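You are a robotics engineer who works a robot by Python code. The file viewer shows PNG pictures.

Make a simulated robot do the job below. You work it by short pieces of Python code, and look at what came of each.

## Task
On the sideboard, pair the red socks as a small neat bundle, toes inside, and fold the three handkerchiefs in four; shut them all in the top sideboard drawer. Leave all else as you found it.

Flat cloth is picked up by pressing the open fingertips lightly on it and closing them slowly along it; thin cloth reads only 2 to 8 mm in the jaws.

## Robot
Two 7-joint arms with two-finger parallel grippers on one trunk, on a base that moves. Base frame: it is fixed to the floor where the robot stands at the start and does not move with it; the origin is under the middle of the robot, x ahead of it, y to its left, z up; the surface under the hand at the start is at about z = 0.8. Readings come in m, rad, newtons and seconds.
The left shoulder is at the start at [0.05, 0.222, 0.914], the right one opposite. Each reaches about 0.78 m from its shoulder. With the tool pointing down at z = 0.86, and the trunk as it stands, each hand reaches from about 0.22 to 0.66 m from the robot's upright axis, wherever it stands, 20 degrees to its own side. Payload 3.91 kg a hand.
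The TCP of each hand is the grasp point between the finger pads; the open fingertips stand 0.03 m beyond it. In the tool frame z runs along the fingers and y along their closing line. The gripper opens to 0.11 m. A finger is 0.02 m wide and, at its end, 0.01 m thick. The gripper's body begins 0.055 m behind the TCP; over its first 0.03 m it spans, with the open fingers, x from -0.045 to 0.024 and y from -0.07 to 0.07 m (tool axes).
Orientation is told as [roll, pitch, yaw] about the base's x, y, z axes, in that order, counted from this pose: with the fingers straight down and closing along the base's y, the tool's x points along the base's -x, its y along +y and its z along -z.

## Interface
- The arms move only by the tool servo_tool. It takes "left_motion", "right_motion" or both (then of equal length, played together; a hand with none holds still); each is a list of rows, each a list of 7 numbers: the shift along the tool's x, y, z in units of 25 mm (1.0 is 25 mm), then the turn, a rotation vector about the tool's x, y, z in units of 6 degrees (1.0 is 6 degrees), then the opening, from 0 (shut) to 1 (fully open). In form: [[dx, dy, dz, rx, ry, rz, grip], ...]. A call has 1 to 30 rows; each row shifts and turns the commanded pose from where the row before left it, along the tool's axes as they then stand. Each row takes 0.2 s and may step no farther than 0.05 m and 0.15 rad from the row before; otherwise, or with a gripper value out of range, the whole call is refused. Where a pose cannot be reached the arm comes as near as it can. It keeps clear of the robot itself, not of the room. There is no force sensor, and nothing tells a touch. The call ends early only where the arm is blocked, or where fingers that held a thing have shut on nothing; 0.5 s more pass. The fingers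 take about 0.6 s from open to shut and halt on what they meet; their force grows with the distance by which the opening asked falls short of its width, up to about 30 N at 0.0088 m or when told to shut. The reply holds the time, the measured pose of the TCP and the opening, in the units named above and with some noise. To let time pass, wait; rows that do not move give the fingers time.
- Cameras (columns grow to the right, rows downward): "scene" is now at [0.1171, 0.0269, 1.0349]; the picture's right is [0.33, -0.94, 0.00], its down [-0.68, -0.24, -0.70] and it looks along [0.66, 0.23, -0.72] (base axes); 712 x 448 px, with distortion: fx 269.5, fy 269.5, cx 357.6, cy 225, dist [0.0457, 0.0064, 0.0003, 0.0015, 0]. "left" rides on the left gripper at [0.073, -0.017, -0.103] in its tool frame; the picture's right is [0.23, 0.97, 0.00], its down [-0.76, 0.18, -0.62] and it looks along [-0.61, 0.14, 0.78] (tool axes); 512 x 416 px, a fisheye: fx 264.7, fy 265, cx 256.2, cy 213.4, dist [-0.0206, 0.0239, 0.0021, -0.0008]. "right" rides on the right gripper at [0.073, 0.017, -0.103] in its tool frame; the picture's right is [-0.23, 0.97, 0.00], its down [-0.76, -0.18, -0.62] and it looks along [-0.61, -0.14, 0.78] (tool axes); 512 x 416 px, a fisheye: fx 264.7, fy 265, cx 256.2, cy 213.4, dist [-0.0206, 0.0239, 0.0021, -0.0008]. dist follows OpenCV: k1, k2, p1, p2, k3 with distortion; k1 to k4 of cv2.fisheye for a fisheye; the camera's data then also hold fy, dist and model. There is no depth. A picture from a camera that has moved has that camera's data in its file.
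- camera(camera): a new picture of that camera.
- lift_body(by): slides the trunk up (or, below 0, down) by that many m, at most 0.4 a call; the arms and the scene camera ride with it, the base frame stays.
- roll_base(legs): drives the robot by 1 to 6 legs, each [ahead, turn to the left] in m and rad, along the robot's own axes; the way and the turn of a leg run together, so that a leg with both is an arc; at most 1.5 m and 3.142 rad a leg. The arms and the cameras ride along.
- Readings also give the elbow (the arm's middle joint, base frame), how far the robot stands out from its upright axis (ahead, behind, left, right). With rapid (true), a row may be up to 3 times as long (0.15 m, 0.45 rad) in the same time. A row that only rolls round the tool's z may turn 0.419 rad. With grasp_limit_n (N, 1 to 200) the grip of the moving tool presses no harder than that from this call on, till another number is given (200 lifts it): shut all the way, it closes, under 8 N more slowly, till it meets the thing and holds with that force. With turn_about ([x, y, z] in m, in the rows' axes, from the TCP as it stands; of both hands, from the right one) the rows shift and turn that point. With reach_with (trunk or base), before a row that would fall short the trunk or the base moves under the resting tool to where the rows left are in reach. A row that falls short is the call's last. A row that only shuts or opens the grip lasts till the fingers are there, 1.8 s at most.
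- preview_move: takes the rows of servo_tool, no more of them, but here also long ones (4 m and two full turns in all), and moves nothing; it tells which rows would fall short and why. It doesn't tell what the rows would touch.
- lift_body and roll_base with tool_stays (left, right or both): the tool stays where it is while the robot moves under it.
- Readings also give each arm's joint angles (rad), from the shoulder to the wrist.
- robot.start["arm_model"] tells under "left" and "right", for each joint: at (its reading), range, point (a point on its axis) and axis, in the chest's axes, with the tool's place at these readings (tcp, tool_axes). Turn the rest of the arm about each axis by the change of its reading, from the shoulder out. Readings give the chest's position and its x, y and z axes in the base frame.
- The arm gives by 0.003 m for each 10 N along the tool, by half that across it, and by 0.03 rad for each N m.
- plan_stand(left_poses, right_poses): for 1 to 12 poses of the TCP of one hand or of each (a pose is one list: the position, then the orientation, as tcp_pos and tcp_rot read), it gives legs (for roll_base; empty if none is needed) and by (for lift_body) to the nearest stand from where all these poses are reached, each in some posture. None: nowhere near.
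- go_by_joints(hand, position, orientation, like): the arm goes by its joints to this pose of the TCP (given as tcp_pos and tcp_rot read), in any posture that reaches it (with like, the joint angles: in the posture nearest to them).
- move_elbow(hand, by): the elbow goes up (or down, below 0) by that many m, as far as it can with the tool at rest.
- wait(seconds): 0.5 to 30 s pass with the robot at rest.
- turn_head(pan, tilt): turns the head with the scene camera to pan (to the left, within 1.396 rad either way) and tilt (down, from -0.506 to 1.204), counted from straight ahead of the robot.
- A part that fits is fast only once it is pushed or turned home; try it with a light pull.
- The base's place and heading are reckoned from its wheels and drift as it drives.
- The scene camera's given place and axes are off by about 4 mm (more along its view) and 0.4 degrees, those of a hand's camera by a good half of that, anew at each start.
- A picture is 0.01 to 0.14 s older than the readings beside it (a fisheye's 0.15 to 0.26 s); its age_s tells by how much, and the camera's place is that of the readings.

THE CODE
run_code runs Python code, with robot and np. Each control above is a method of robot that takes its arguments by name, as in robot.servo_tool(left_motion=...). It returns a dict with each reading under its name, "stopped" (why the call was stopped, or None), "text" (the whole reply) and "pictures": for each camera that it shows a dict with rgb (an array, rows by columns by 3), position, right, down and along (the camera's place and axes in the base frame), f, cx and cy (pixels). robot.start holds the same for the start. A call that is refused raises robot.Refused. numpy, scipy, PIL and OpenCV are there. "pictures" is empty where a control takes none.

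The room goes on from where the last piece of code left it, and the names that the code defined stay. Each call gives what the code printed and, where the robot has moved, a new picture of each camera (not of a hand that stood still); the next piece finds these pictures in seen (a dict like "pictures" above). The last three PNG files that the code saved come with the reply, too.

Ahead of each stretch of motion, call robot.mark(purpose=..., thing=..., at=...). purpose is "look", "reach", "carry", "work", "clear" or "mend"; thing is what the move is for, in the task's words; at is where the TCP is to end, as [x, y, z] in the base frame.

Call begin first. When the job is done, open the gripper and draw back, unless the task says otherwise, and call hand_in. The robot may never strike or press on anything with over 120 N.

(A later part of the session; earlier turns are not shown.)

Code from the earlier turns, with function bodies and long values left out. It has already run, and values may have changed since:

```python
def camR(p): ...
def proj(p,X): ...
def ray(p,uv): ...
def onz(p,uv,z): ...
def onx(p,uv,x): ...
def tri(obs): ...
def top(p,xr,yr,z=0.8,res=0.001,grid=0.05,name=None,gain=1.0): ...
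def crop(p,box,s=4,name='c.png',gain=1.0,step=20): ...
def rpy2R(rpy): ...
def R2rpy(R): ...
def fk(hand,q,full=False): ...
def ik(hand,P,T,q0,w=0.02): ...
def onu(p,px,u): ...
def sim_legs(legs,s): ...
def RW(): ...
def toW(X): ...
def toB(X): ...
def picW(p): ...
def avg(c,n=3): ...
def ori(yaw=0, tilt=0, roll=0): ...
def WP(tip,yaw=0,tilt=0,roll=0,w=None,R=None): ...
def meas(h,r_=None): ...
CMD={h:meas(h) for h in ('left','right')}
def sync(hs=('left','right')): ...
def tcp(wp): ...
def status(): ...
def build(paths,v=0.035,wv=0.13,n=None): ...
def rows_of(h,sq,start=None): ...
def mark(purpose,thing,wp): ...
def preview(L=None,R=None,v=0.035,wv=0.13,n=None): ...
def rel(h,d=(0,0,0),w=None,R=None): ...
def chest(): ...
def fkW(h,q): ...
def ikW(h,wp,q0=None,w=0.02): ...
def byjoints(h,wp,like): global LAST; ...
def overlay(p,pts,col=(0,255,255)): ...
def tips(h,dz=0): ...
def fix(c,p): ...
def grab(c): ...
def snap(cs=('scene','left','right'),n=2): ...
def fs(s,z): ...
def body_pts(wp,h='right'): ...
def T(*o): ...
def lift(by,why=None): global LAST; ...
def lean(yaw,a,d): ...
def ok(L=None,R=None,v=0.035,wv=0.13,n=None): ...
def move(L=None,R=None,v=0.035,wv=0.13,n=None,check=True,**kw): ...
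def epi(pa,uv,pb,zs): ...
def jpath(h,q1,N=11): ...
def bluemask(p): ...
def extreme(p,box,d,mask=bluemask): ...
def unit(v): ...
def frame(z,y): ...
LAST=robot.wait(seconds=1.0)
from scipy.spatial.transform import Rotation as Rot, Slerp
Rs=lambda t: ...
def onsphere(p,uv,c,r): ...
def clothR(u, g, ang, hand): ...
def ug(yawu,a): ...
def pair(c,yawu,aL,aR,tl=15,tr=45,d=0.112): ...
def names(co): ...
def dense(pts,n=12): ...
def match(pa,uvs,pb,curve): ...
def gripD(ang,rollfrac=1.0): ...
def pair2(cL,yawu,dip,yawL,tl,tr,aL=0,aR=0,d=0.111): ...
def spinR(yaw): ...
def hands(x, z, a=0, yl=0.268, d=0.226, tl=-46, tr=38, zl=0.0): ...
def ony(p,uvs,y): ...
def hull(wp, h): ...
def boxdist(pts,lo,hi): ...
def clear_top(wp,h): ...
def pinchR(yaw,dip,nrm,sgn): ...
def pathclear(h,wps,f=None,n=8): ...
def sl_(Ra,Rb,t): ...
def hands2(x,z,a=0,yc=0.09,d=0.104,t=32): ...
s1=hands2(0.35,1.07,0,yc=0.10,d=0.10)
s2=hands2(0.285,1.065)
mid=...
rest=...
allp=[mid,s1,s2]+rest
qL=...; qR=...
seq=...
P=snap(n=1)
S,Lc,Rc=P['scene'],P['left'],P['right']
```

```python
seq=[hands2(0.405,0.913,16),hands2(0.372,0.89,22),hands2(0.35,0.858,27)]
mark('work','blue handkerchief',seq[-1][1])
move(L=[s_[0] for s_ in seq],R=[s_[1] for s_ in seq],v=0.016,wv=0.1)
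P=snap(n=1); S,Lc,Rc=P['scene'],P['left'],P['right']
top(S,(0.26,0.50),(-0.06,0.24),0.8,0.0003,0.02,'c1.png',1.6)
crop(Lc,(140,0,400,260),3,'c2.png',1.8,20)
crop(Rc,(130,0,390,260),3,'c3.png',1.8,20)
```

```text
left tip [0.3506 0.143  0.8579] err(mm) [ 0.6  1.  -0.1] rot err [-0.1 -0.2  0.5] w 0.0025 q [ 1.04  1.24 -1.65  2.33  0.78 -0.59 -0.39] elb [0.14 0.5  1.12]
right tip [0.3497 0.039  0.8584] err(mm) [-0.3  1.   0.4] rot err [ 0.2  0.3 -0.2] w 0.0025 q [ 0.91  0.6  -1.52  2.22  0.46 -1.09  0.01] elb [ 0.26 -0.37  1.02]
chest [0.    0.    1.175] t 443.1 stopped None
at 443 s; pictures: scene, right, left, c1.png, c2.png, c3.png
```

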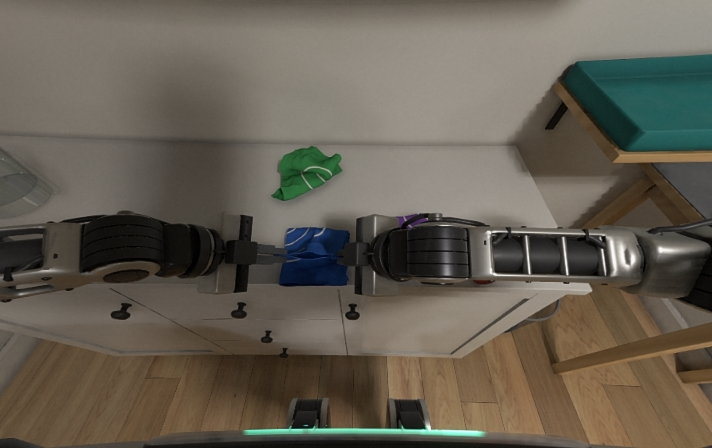

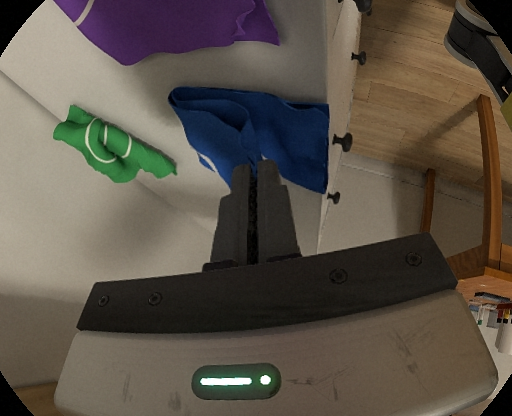

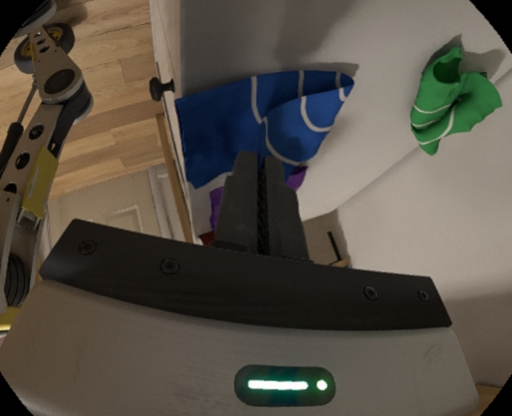

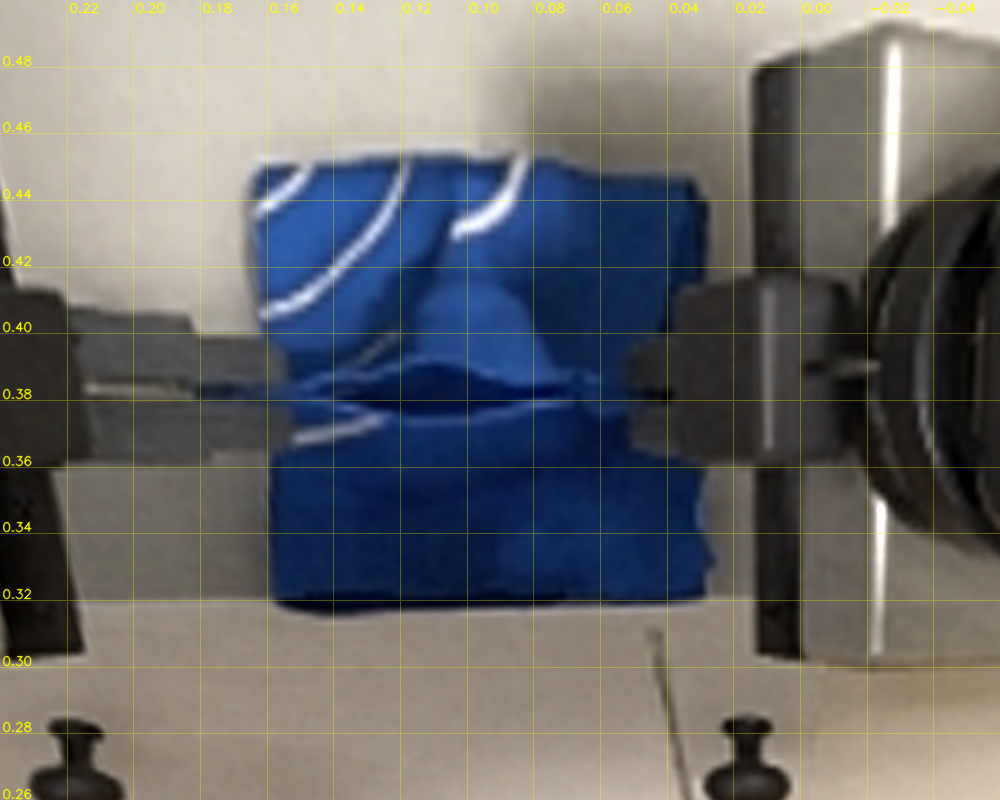

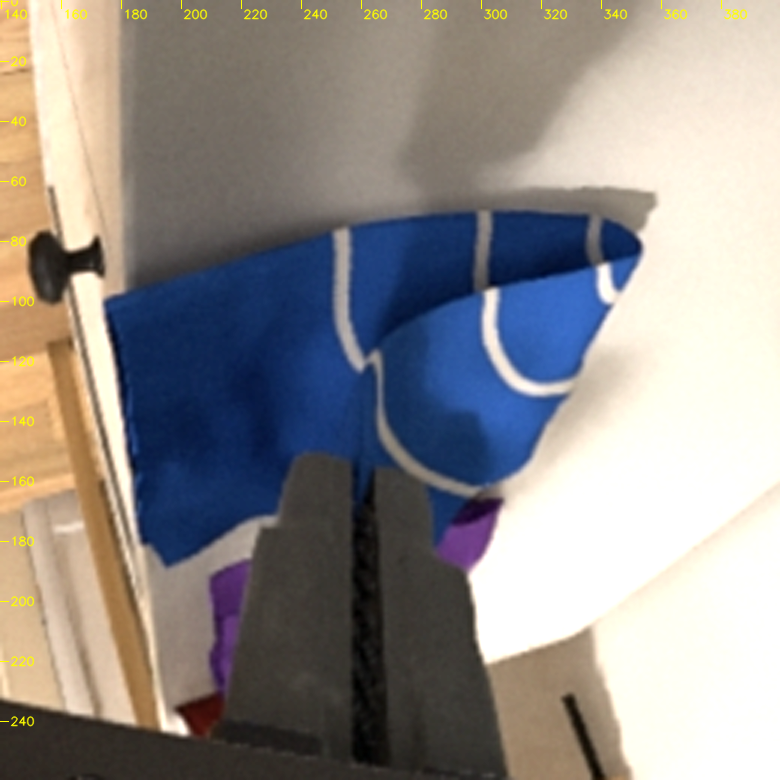

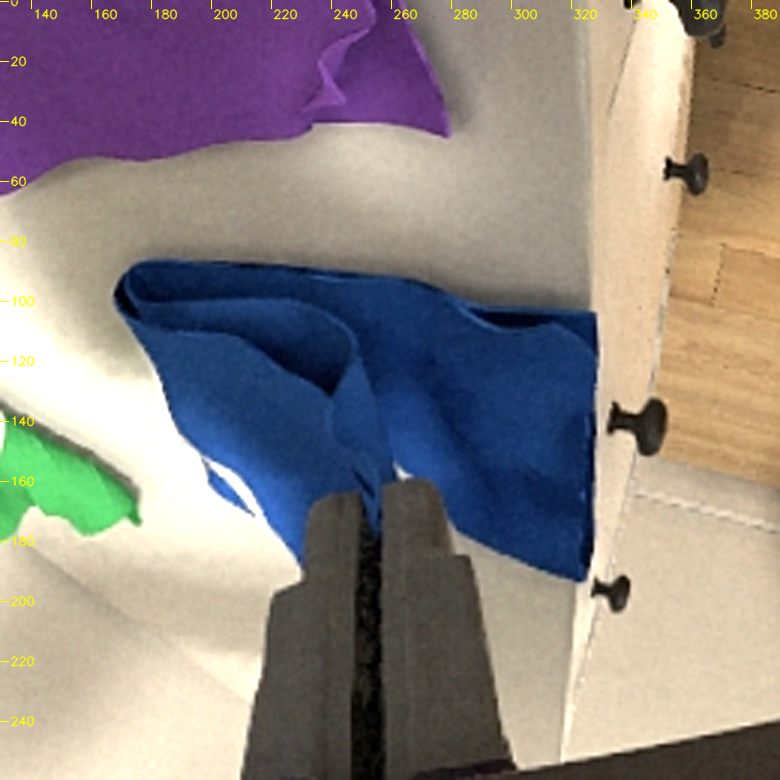

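```python
a1=hands2(0.34,0.835,31,yc=0.091); a2=hands2(0.334,0.818,35,yc=0.091)
mark('work','blue handkerchief',a2[1])
move(L=[a1[0],a2[0]],R=[a1[1],a2[1]],v=0.014,wv=0.1,quiet=True)
b1=[WP(x['tip']-0.003*x['R'][:,2]+np.array([0,0,0.002]),R=x['R'],w=0.016) for x in a2]
b2=[WP(x['tip']-0.04*x['R'][:,2]+np.array([0.0,sg*0.012,0.0]),R=x['R'],w=0.024) for x,sg in zip(a2,(1,-1))]
mark('clear','blue handkerchief',b2[1])
move(L=[b1[0]],R=[b1[1]],quiet=True)
move(L=[b2[0]],R=[b2[1]],v=0.015)
P=snap(n=1); S,Lc,Rc=P['scene'],P['left'],P['right']
top(S,(0.26,0.50),(-0.06,0.24),0.805,0.0003,0.02,'c1.png',1.6)
crop(Lc,(140,0,400,260),3,'c2.png',1.8,20)
crop(Rc,(130,0,390,260),3,'c3.png',1.8,20)
```

```text
left tip [0.3152 0.1768 0.8456] err(mm) [ 0.7  0.6 -0.2] rot err [ 0.1 -0.5  0.4] w 0.0247 q [ 0.76  1.43 -1.6   2.4   0.26 -0.41 -0.19] elb [0.08 0.52 1.13]
right tip [0.315  0.0065 0.8463] err(mm) [0.4 0.7 0.5] rot err [-0.   0.1 -0.1] w 0.0245 q [ 0.76  0.72 -1.61  2.37  0.09 -1.1   0.06] elb [ 0.22 -0.4   1.  ]
chest [0.    0.    1.176] t 446.4 stopped None
at 446 s; pictures: scene, right, left, c1.png, c2.png, c3.png
```

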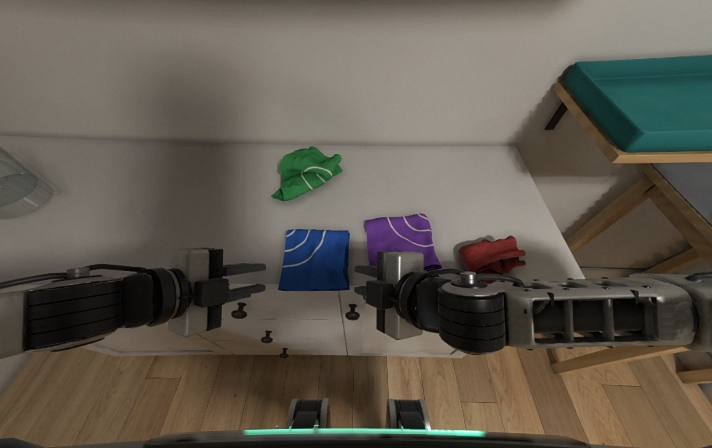

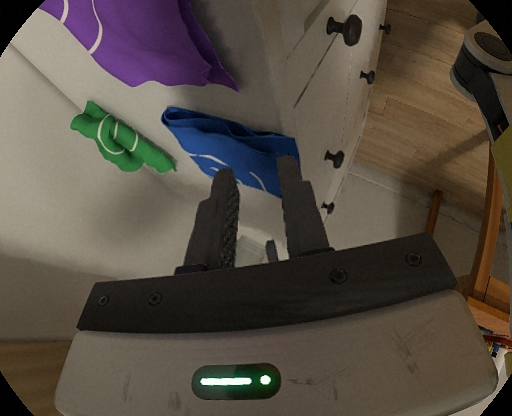

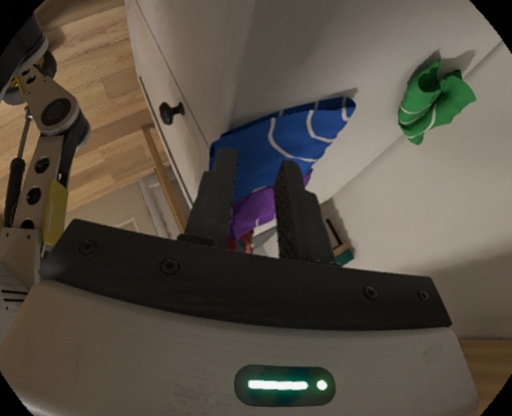

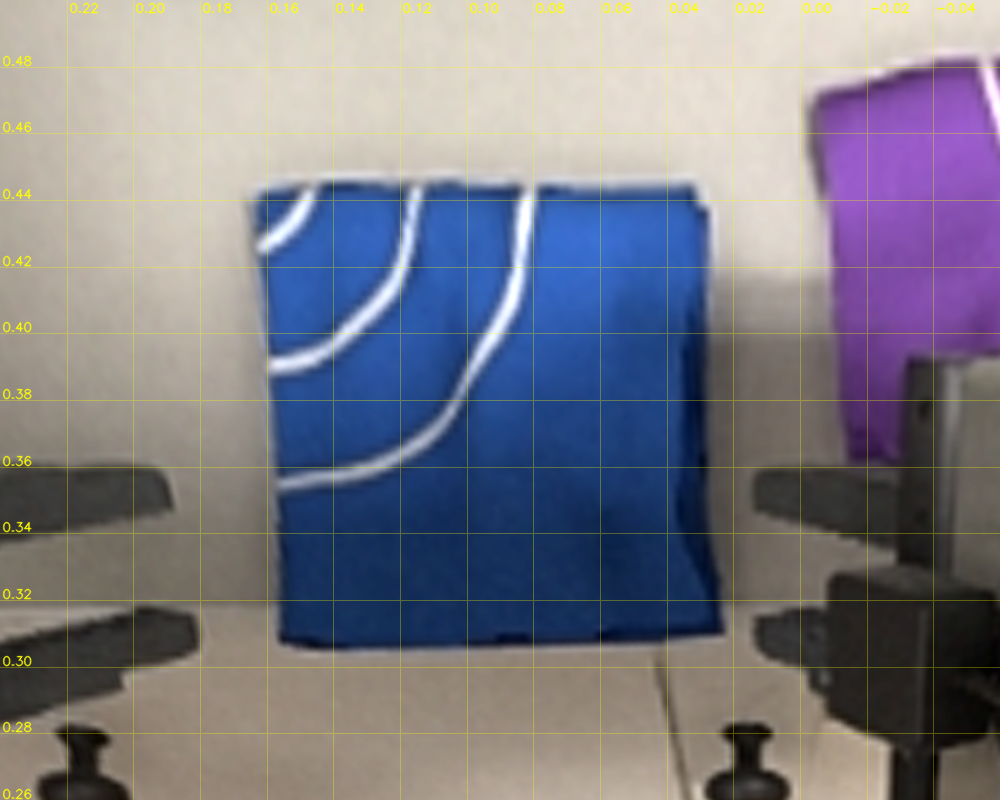

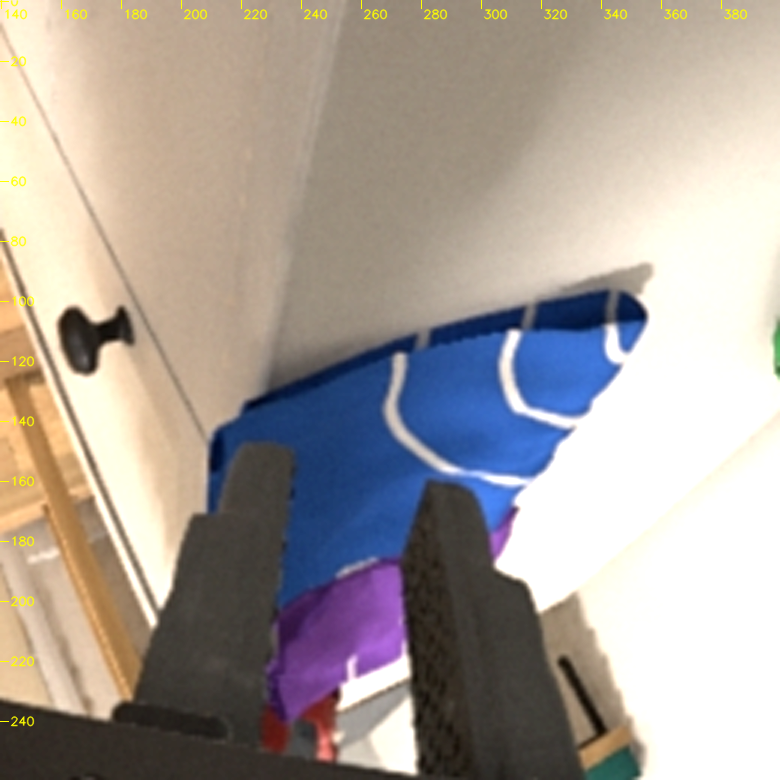

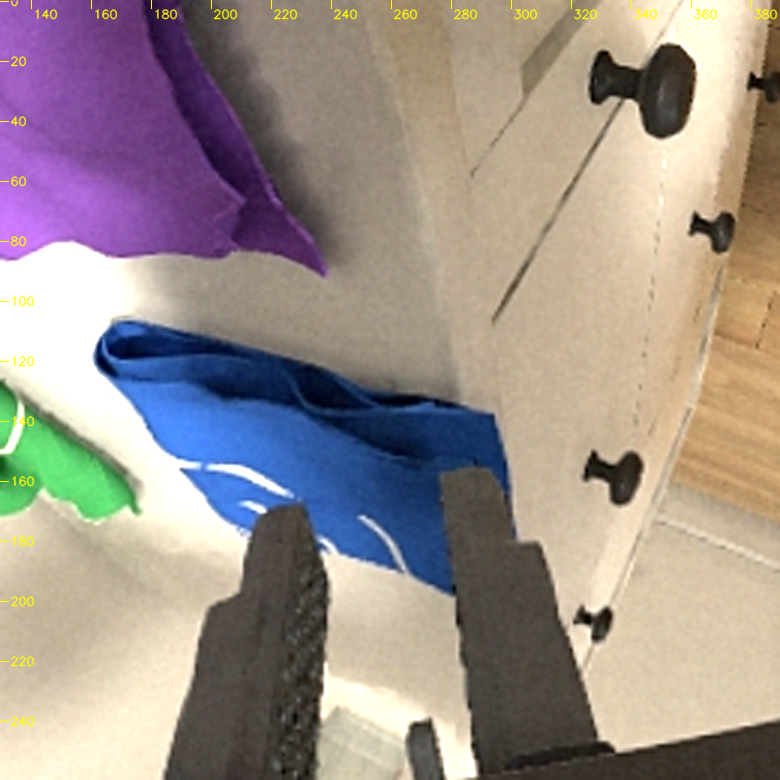

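```python
P=snap(n=3); S,Lc,Rc=P['scene'],P['left'],P['right']
crop(S,(262,138,352,208),12,'c1.png',1.5,10)
crop(Lc,(385,45,490,155),9,'c2.png',2.0,10)
crop(Rc,(60,90,190,185),8,'c3.png',1.6,10)
```

```text
at 446 s; pictures: c1.png, c2.png, c3.png
```

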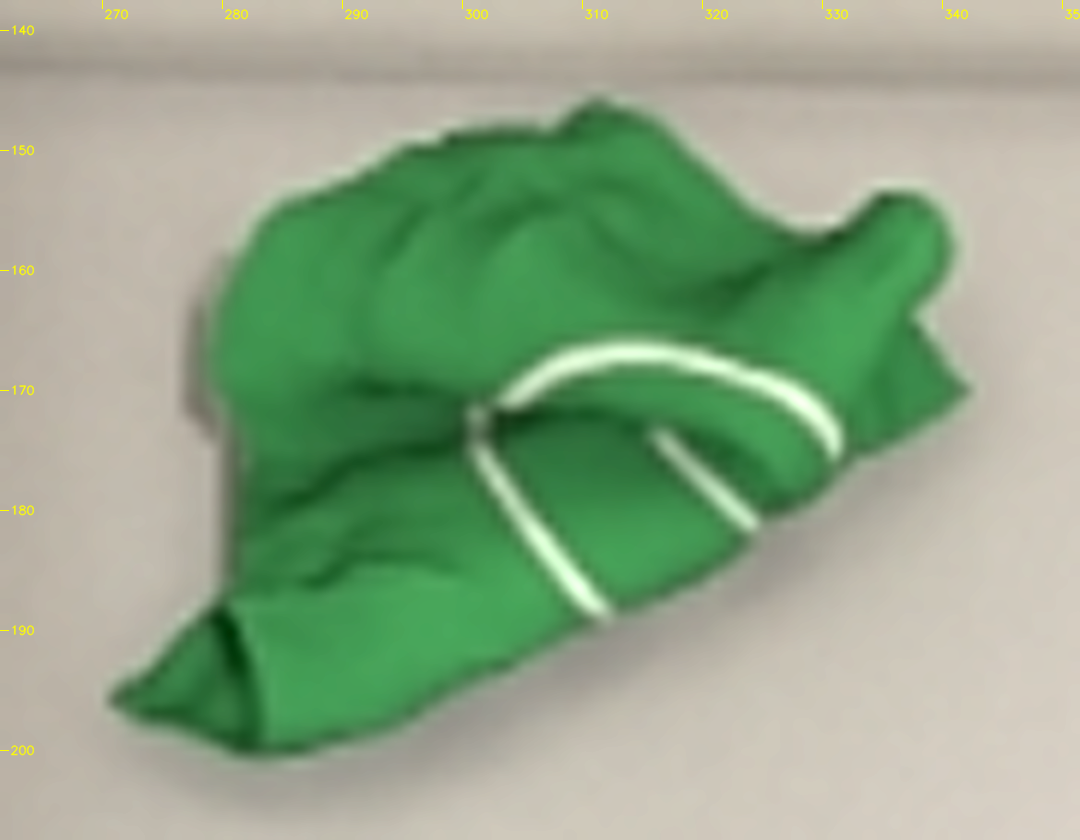

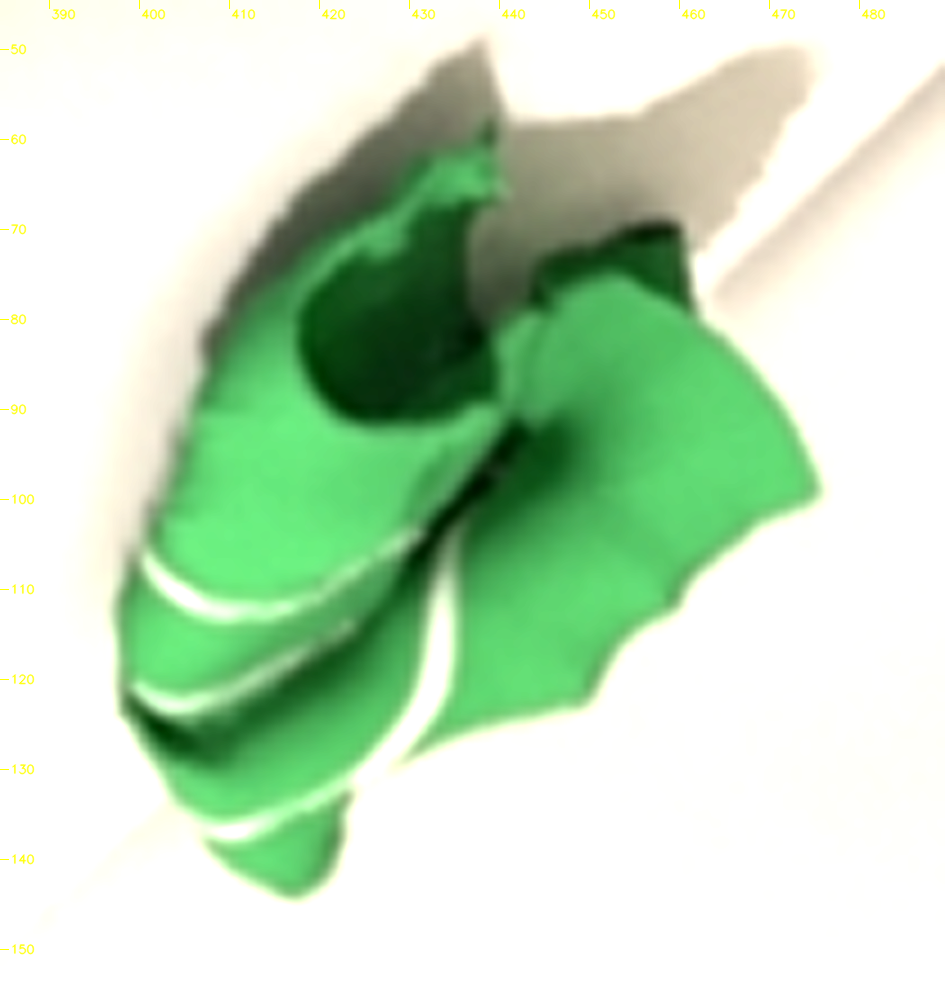

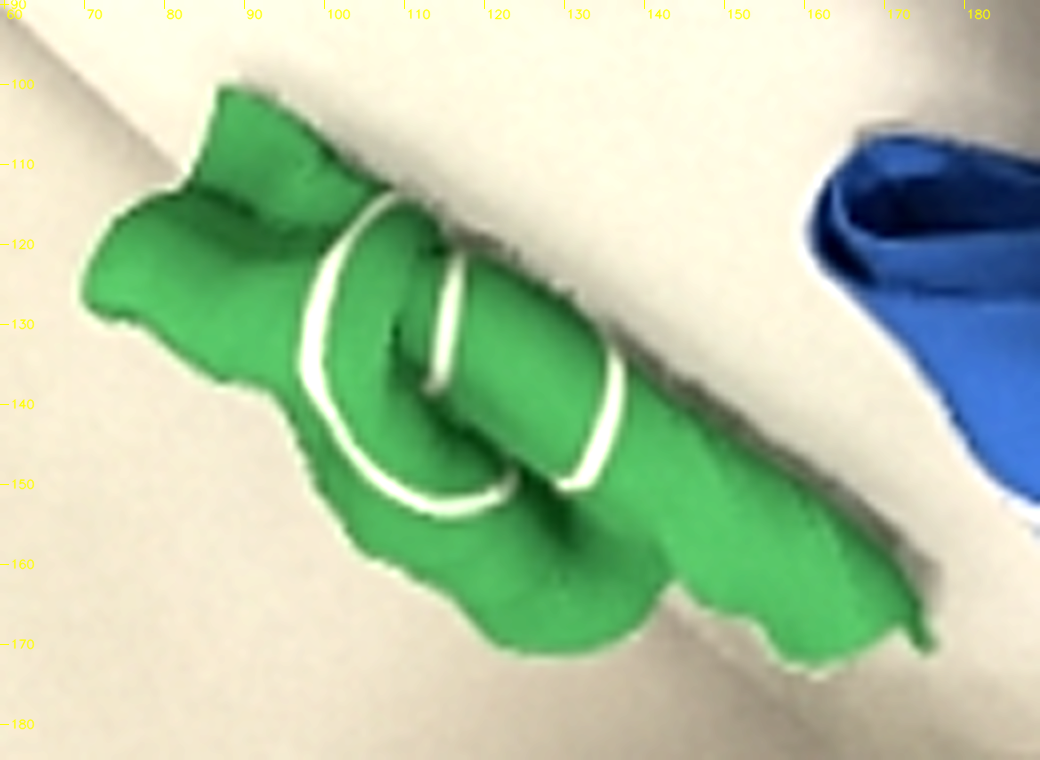

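```python
cA=T((S,(270.5,195.5)),(Lc,(438.5,60)),(Rc,(176,171)))
T((S,(270.5,195.5)),(Lc,(438.5,60))); T((S,(270.5,195.5)),(Rc,(176,171))); T((Lc,(440,66)),(Rc,(176,171)))
rim=[(274,197),(278,198.5),(282,199),(283,195),(282,191),(280,187.5)]
for u_,row in zip(rim,match(S,rim,Lc,[(440,66),(432,68),(424,73),(418,80),(419,88),(425,92),(434,91.5),(440,89)])): print('rim',u_,[(x.round(4).tolist(),c_.round(0).tolist()) for x,c_,_ in row])
rim=[(273,193.5),(276,190.5),(279,188)]
for u_,row in zip(rim,match(S,rim,Lc,[(440,66),(436.5,69),(436.5,77),(439,82)])): print('back edge',u_,[(x.round(4).tolist(),c_.round(0).tolist()) for x,c_,_ in row])
print('B',T((S,(311,146)),(Lc,(475.5,99))))
print('C',T((S,(342.5,170)),(Rc,(87,101))))
print(onz(Lc,[(460,69),(444,73)],0.805))
```

```text
[0.5344 0.2178 0.8118] [0.0021 0.0021 0.0008]
[0.5354 0.2176 0.8116] [0.002 0.002]
[0.5322 0.2155 0.8123] [0.0005 0.0005]
[0.5332 0.2162 0.8154] [0.0036 0.0036]
rim (274, 197) [([0.5258, 0.2051, 0.8153], [428.0, 70.0]), ([0.5082, 0.1965, 0.8352], [427.0, 92.0])]
rim (278, 198.5) [([0.5213, 0.195, 0.8155], [420.0, 77.0]), ([0.5116, 0.1904, 0.8266], [420.0, 89.0])]
rim (282, 199) [([0.5227, 0.1868, 0.8123], [418.0, 80.0])]
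rim (283, 195) [([0.5366, 0.1874, 0.8107], [420.0, 78.0]), ([0.5267, 0.1831, 0.8216], [420.0, 88.0])]
rim (282, 191) [([0.5528, 0.1936, 0.8067], [427.0, 71.0]), ([0.5327, 0.1849, 0.8285], [427.0, 92.0])]
rim (280, 187.5) [([0.5638, 0.2004, 0.807], [435.0, 67.0]), ([0.5401, 0.19, 0.8321], [435.0, 91.0])]
back edge (273, 193.5) [([0.5283, 0.2056, 0.8244], [436.0, 77.0])]
back edge (276, 190.5) [([0.5401, 0.2017, 0.8218], [436.0, 77.0])]
back edge (279, 188) [([0.5509, 0.1975, 0.8188], [436.0, 77.0])]
[0.7067 0.155  0.8348] [0.0201 0.0201]
B [0.7067174  0.15495504 0.8347835 ]
[0.6258 0.0538 0.808 ] [0.0016 0.0016]
C [0.62579514 0.05384906 0.80803957]
[[0.66895059 0.19361487 0.805     ]
 [0.61907007 0.18562779 0.805     ]]
at 446 s; pictures: none, as the robot has not moved
```

```python
def leanR(diryaw,a,camside):
    # fingers point toward diryaw, a from vertical; closing in that vertical plane; camside=+1: camera to the left of the finger direction
    dr=np.radians(diryaw); h=np.array([np.cos(dr),np.sin(dr),0]); z=np.sin(np.radians(a))*h+np.array([0,0,-np.cos(np.radians(a))])
    x=camside*np.array([-h[1],h[0],0]); return np.column_stack([x,np.cross(z,x),z])
Rg=leanR(-80,46,-1); print(Rg.round(2).T)
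preL=WP((0.527,0.262,0.845),R=Rg,w=0.028)
Ls=[WP((0.37,0.22,0.885),R=sl_(CMD['left']['R'],Rg,0.4),w=0.028),WP((0.47,0.265,0.875),R=sl_(CMD['left']['R'],Rg,0.85),w=0.028),preL]
Rs_=[WP((0.335,0.02,0.89),R=sl_(CMD['right']['R'],ori(85,45),0.35),w=0.03),WP((0.38,0.05,0.93),R=sl_(CMD['right']['R'],ori(85,45),0.8),w=0.04),WP((0.40,0.07,0.94),85,45,w=0.045)]
print(pathclear('left',Ls),pathclear('right',Rs_))
qL=np.array(LAST['left_joint angles'])
for a in Ls+[WP((0.536,0.205,0.81),R=Rg)]:
    qL,e1,e2=ikW('left',a,qL); print(qL.round(2),round(e1,4),round(e2,4))
if ok(L=Ls+[WP((0.536,0.205,0.812),R=Rg,w=0.028)],R=Rs_+[Rs_[-1]]):
    mark('reach','green handkerchief',WP((0.536,0.205,0.81),R=Rg))
    move(L=Ls,R=Rs_,v=0.035,wv=0.14)
    P=snap(n=2); S,Lc,Rc=P['scene'],P['left'],P['right']
    print(proj(Lc,[cA]),proj(Rc,[cA]))
    crop(Lc,(150,60,350,240),5,'c2.png',1.8,10)
```

```text
[[-0.98 -0.17 -0.  ]
 [-0.12  0.68 -0.72]
 [ 0.12 -0.71 -0.69]]
[0.0372, 0.0575, 0.0277] [0.0385, 0.0787, 0.121]
[ 0.96  1.43 -1.38  2.19  1.52 -0.65 -0.36] 0.0 0.0004
[ 1.02  1.12 -1.28  1.5   2.08 -1.03 -0.06] 0.0 0.0002
[ 1.05  0.86 -1.28  1.06  2.18 -1.15  0.03] 0.0 0.0001
[ 1.01  0.74 -1.31  1.04  2.14 -1.04  0.07] 0.0 0.0
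left tip [0.527  0.2645 0.8452] err(mm) [0.  2.5 0.2] rot err [-0.2 -0.1  0.4] w 0.0275 q [ 1.12  0.88 -1.42  1.06  2.28 -1.11 -0.01] elb [0.23 0.44 1.09]
right tip [0.4011 0.071  0.9405] err(mm) [1.1 1.  0.5] rot err [ 0.2  0.3 -0. ] w 0.0459 q [ 1.13  0.56 -1.33  1.92  1.37 -0.91 -0.21] elb [ 0.3  -0.36  1.07]
chest [-0.     0.     1.176] t 450.7 stopped None
[[245.68364519 128.00500925]] [[173.53456877 132.41840549]]
at 451 s; pictures: scene, right, left, c2.png
```

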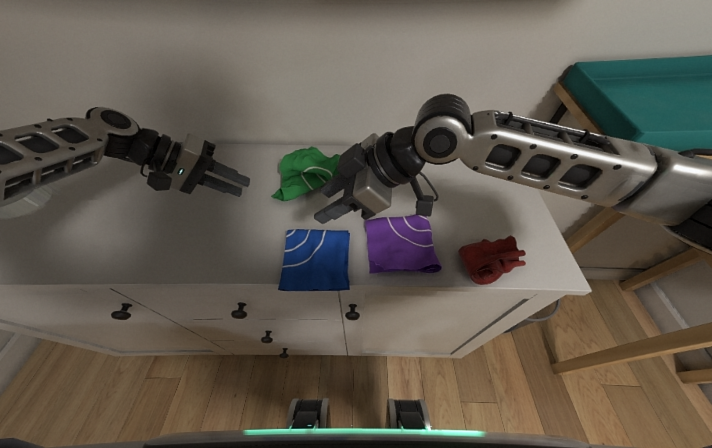

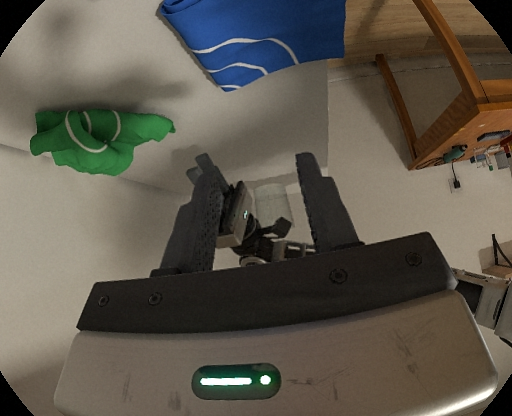

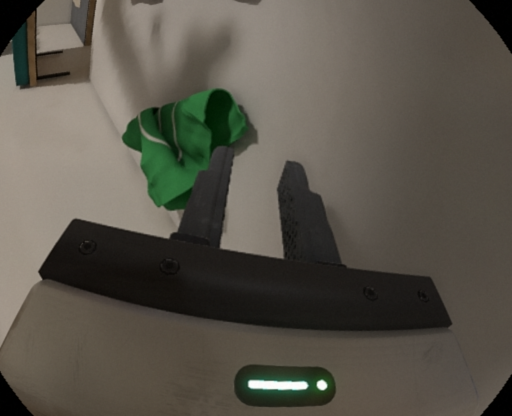

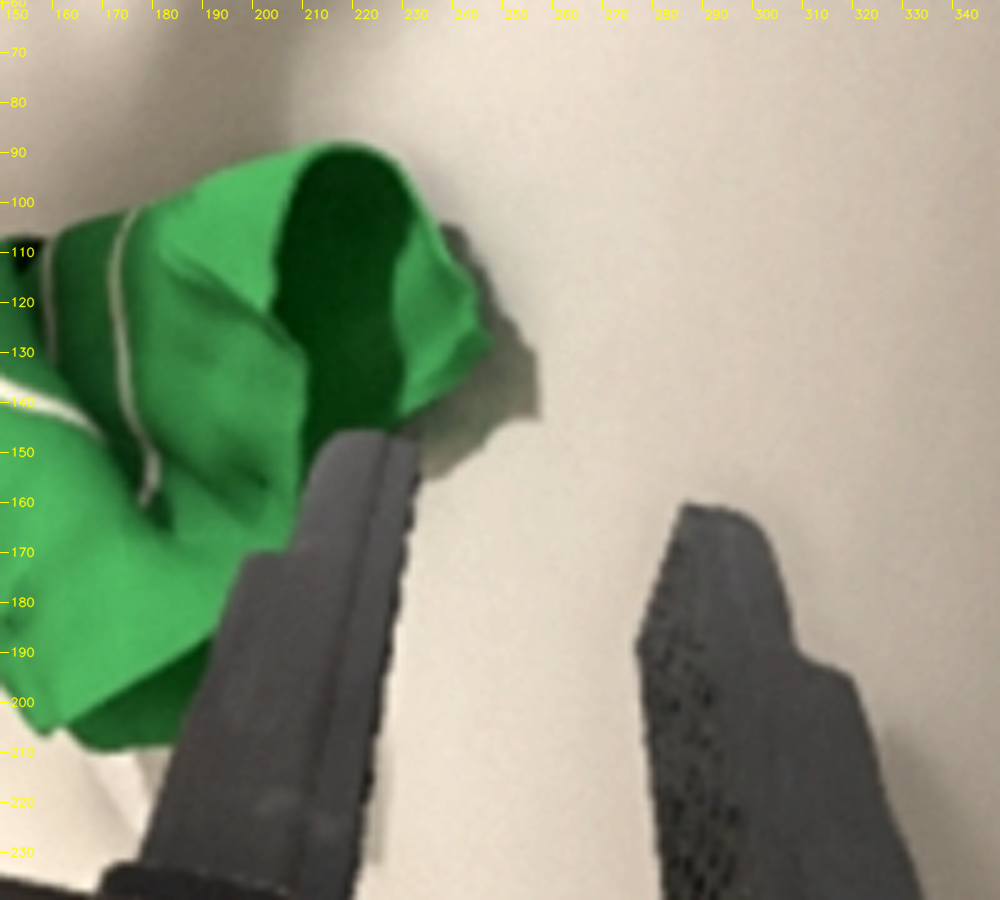

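```python
crop(Rc,(140,100,200,160),14,'c3.png',1.6,10); crop(Lc,(195,80,275,165),11,'c2.png',2.0,10)
cA=T((S,(270.5,195.5)),(Lc,(248,128.5)),(Rc,(175,131.5))); T((Lc,(248,128.5)),(Rc,(175,131.5))); T((S,(270.5,195.5)),(Lc,(248,128.5)))
rim=[(274,197),(278,198.5),(282,199.5),(283,195),(282,191),(280,187.5)]
for u_,row in zip(rim,match(S,rim,Lc,[(248,128.5),(244,117),(236,104),(229,92),(220,88),(211,92),(205,110),(205,122),(211,131)])): print('rim',u_,[(x.round(4).tolist(),c_.round(0).tolist()) for x,c_,_ in row])
rim=[(273,193.5),(276,190.5),(279,188)]
for u_,row in zip(rim,match(S,rim,Lc,[(248,128.5),(241,136),(229,144)])): print('back edge',u_,[(x.round(4).tolist(),c_.round(0).tolist(),round(d_,4)) for x,c_,d_ in row])
```

```text
[0.5339 0.218  0.8103] [0.0018 0.0009 0.0016]
[0.5334 0.2195 0.8106] [0.0006 0.0006]
[0.5359 0.2172 0.8085] [0.0003 0.0003]
rim (274, 197) [([0.5359, 0.2102, 0.8038], [246.0, 124.0]), ([0.5107, 0.1978, 0.8326], [218.0, 89.0])]
rim (278, 198.5) [([0.5343, 0.2012, 0.8006], [243.0, 116.0]), ([0.5138, 0.1915, 0.8243], [222.0, 89.0])]
rim (282, 199.5) [([0.5334, 0.1921, 0.7983], [239.0, 109.0]), ([0.5176, 0.1849, 0.8167], [223.0, 89.0])]
rim (283, 195) [([0.5234, 0.1817, 0.8256], [210.0, 94.0])]
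rim (282, 191) [([0.5326, 0.1849, 0.8288], [206.0, 106.0])]
rim (280, 187.5) [([0.5419, 0.1909, 0.8303], [205.0, 120.0])]
back edge (273, 193.5) [([0.544, 0.2133, 0.8072], [243.0, 134.0], np.float64(0.0001))]
back edge (276, 190.5) [([0.5535, 0.208, 0.8074], [235.0, 140.0], np.float64(0.0001))]
back edge (279, 188) [([0.5621, 0.2026, 0.8072], [229.0, 144.0], np.float64(0.0006))]
at 451 s; pictures: c3.png, c2.png
```

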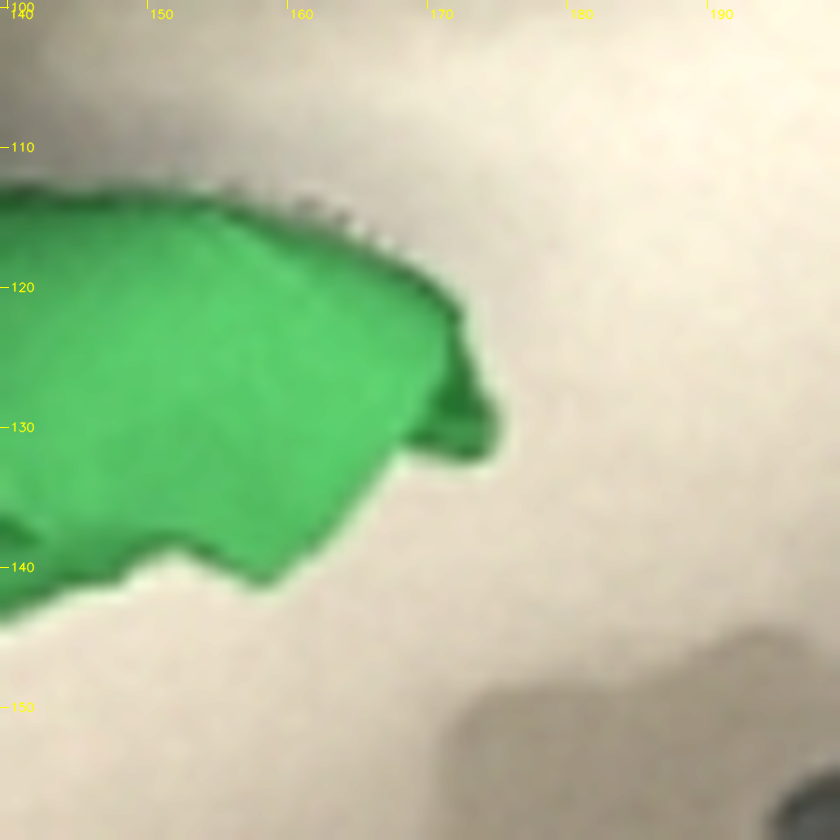

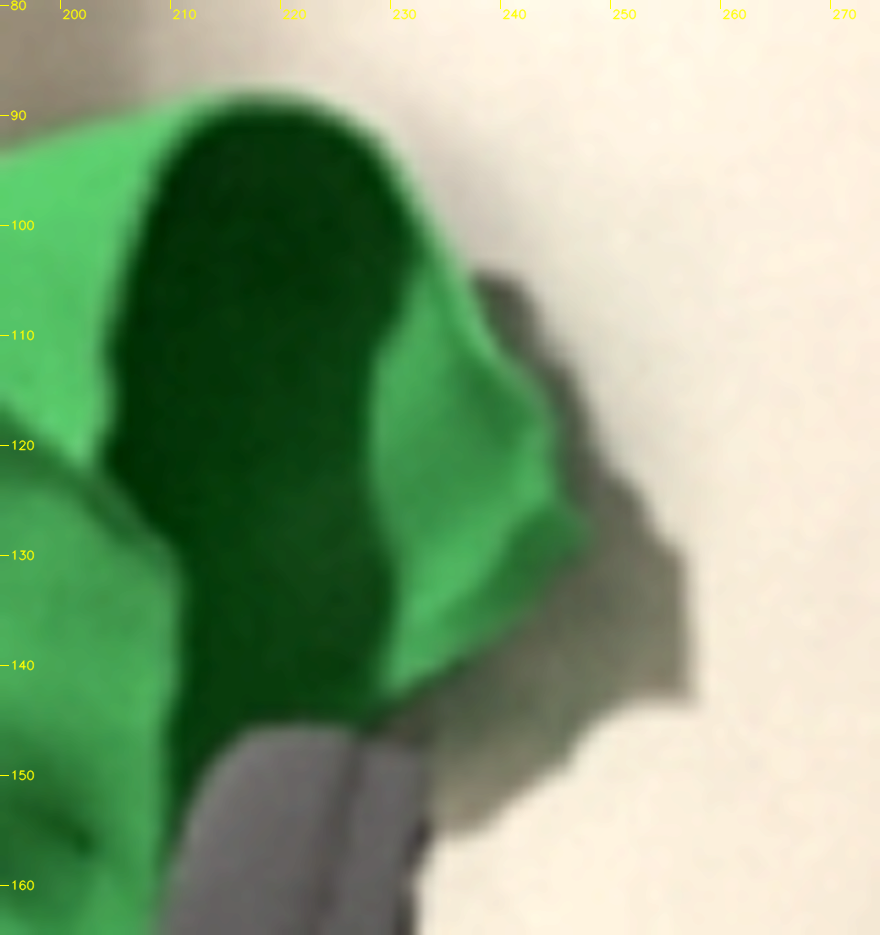

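```python
Rg=ori(-108,22); u_=np.array([0.951,-0.309,0]); v_=np.array([0.309,0.951,0])
tp=np.array([0.5248,0.1995,0.8045])+0.002*u_
Ls=[WP(tp+0.032*v_+np.array([0,0,0.032]),R=Rg,w=0.028),WP(tp+0.006*v_+np.array([0,0,0.012]),R=Rg,w=0.028),WP(tp,R=Rg,w=0.028)]
print(pathclear('left',Ls))
qL=np.array(LAST['left_joint angles'])
for a in Ls:
    qL,e1,e2=ikW('left',a,qL); print(qL.round(2),round(e1,4),round(e2,4))
if ok(L=Ls):
    mark('reach','green handkerchief',Ls[-1])
    move(L=Ls[:2],v=0.02,wv=0.14)
    P=snap(n=2); S,Lc,Rc=P['scene'],P['left'],P['right']
    crop(Lc,(160,70,360,250),5,'c2.png',1.8,10); crop(S,(240,150,330,220),11,'c1.png',1.5,10); crop(Rc,(130,90,220,180),10,'c3.png',1.6,10)
```

```text
[0.0251, 0.0128, 0.0008]
[ 1.31  0.59 -1.56  0.93  1.87 -1.35 -1.65] 0.0 0.0003
[ 1.27  0.57 -1.57  0.98  1.85 -1.29 -1.6 ] 0.0 0.0
[ 1.25  0.55 -1.57  0.97  1.84 -1.26 -1.6 ] 0.0 0.0
left tip [0.5294 0.2067 0.8173] err(mm) [0.9 2.1 0.8] rot err [ 0.2 -0.2  0.3] w 0.0275 q [ 1.26  0.58 -1.54  0.99  1.82 -1.3  -1.58] elb [0.29 0.38 1.1 ]
right tip [0.4011 0.0707 0.9403] err(mm) [1.1 0.7 0.3] rot err [ 0.2  0.3 -0. ] w 0.0459 q [ 1.13  0.56 -1.33  1.92  1.38 -0.92 -0.21] elb [ 0.3  -0.36  1.07]
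chest [ 0.    -0.     1.176] t 454.4 stopped None
at 454 s; pictures: scene, left, c2.png, c1.png, c3.png
```

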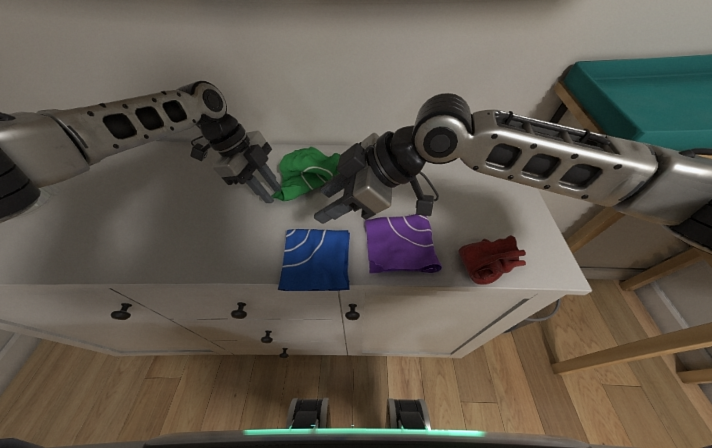

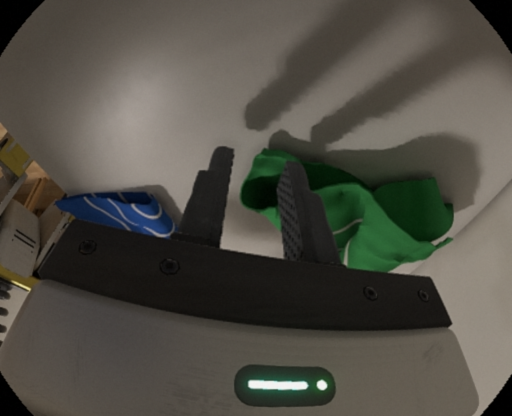

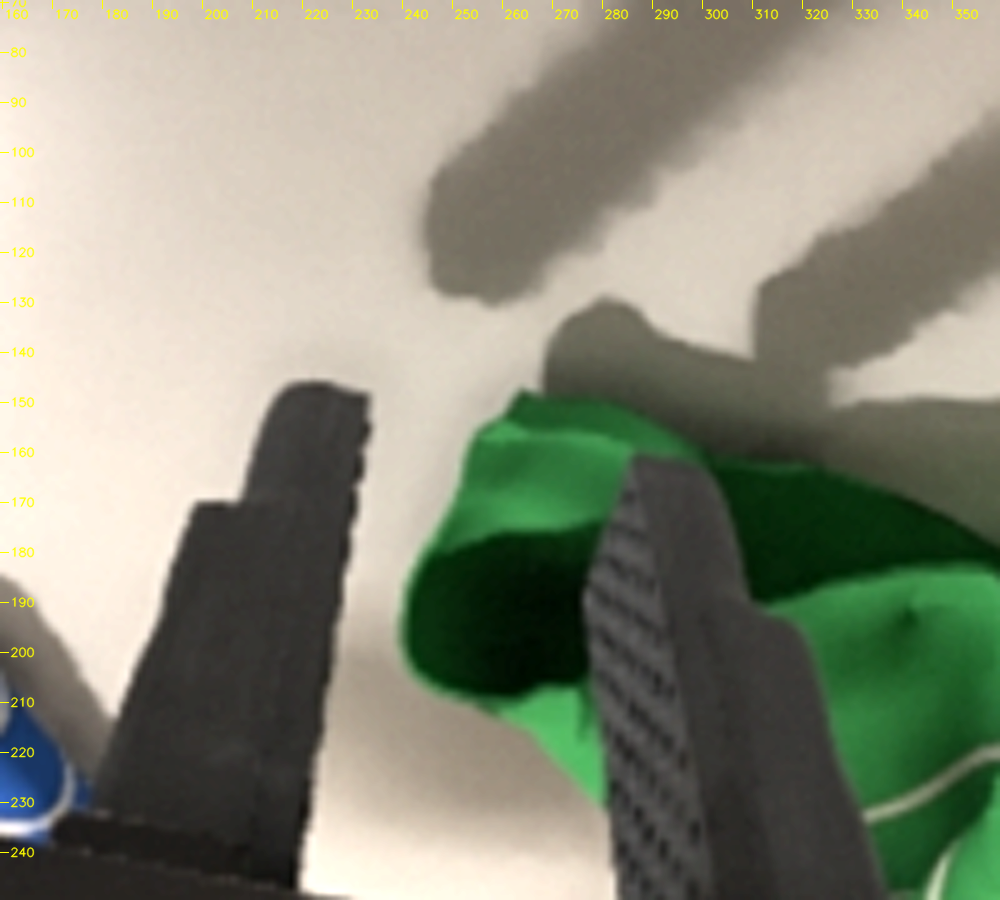

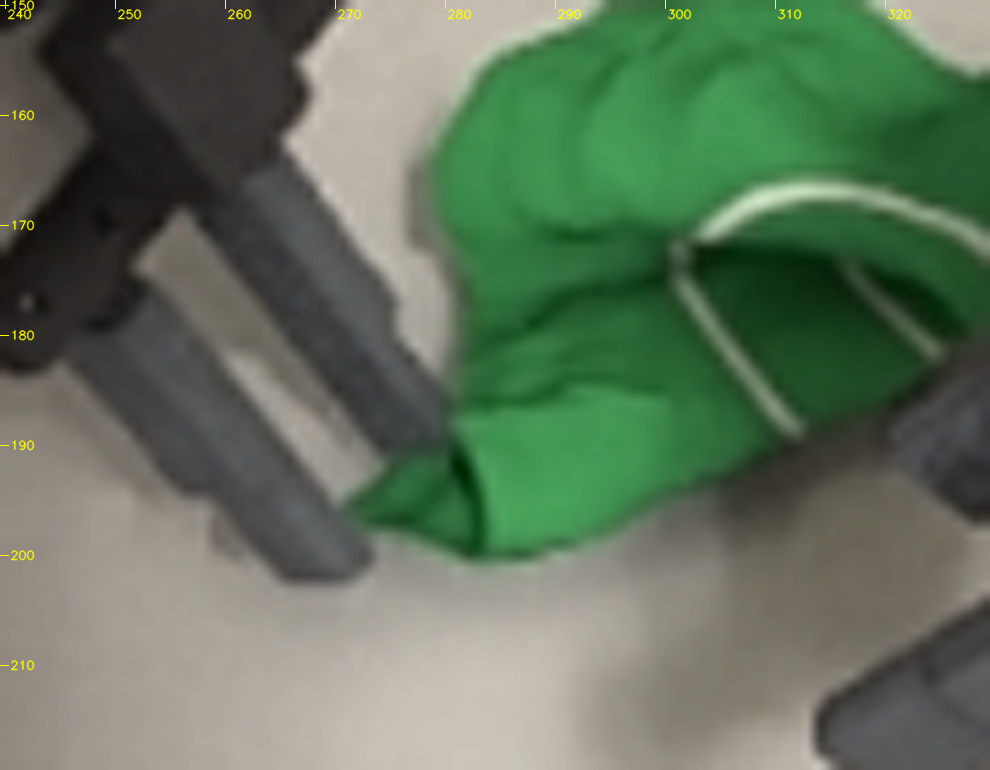

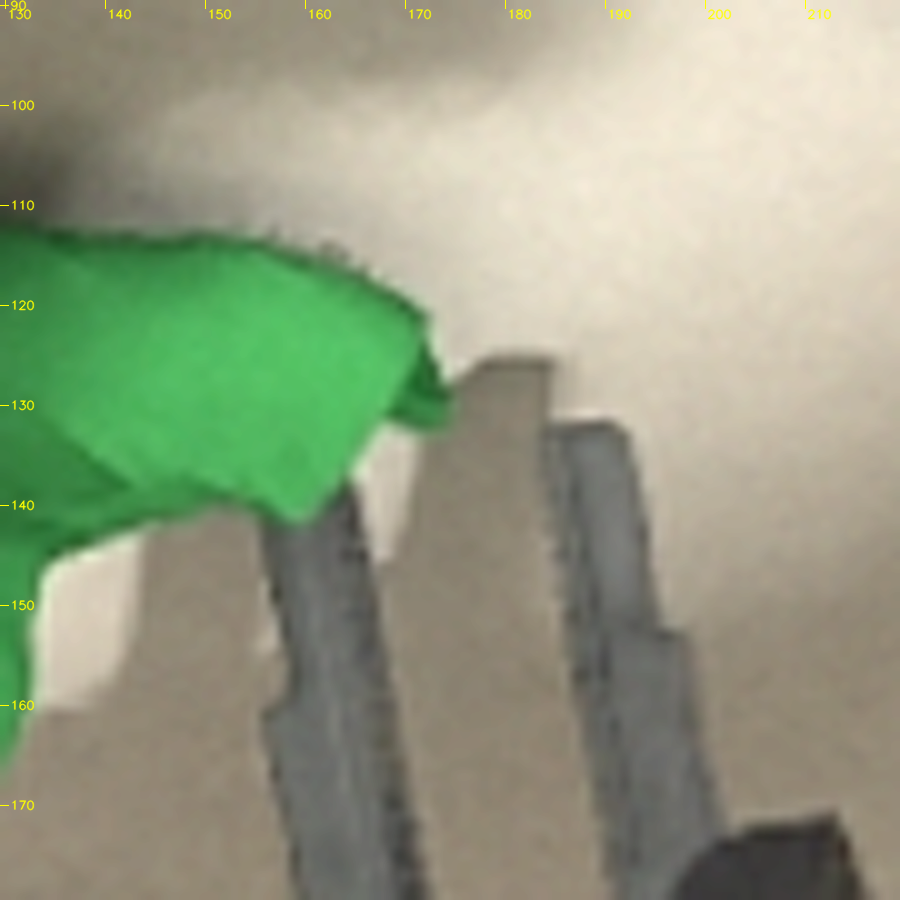

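```python
tp=np.array([0.5248,0.1985,0.8033])+0.003*u_
move(L=[WP(tp,R=Rg,w=0.028)],v=0.007)
ws=[WP(tp+np.array([0,0,dz]),R=Rg,w=w_) for w_,dz in ((0.023,0.0001),(0.018,0.0002),(0.013,0.0003),(0.0,0.0004))]
mark('work','green handkerchief',ws[-1])
move(L=ws)
P=snap(n=2); S,Lc,Rc=P['scene'],P['left'],P['right']
crop(Lc,(160,70,360,250),5,'c2.png',1.8,10); crop(S,(240,150,330,220),11,'c1.png',1.5,10); crop(Rc,(130,90,220,180),10,'c3.png',1.6,10)
```

```text
left tip [0.5286 0.1994 0.8052] err(mm) [0.9 1.9 1.9] rot err [-0.  -0.4  0.5] w 0.0275 q [ 1.24  0.56 -1.54  0.97  1.81 -1.27 -1.59] elb [0.29 0.37 1.09]
right tip [0.401  0.0707 0.9406] err(mm) [1.  0.7 0.6] rot err [ 0.2  0.3 -0.1] w 0.0459 q [ 1.13  0.56 -1.33  1.92  1.38 -0.92 -0.21] elb [ 0.3  -0.36  1.07]
chest [-0.    -0.     1.176] t 455.3 stopped None
left tip [0.5291 0.1997 0.8052] err(mm) [1.5 2.1 1.5] rot err [-0.3 -0.4  0.5] w 0.0 q [ 1.24  0.56 -1.53  0.97  1.82 -1.27 -1.59] elb [0.29 0.37 1.09]
right tip [0.4011 0.0707 0.9404] err(mm) [1.1 0.7 0.4] rot err [ 0.2  0.3 -0.1] w 0.0459 q [ 1.13  0.56 -1.33  1.92  1.38 -0.92 -0.21] elb [ 0.3  -0.36  1.07]
chest [-0.    -0.     1.176] t 457.1 stopped None
at 457 s; pictures: scene, left, c2.png, c1.png, c3.png
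```

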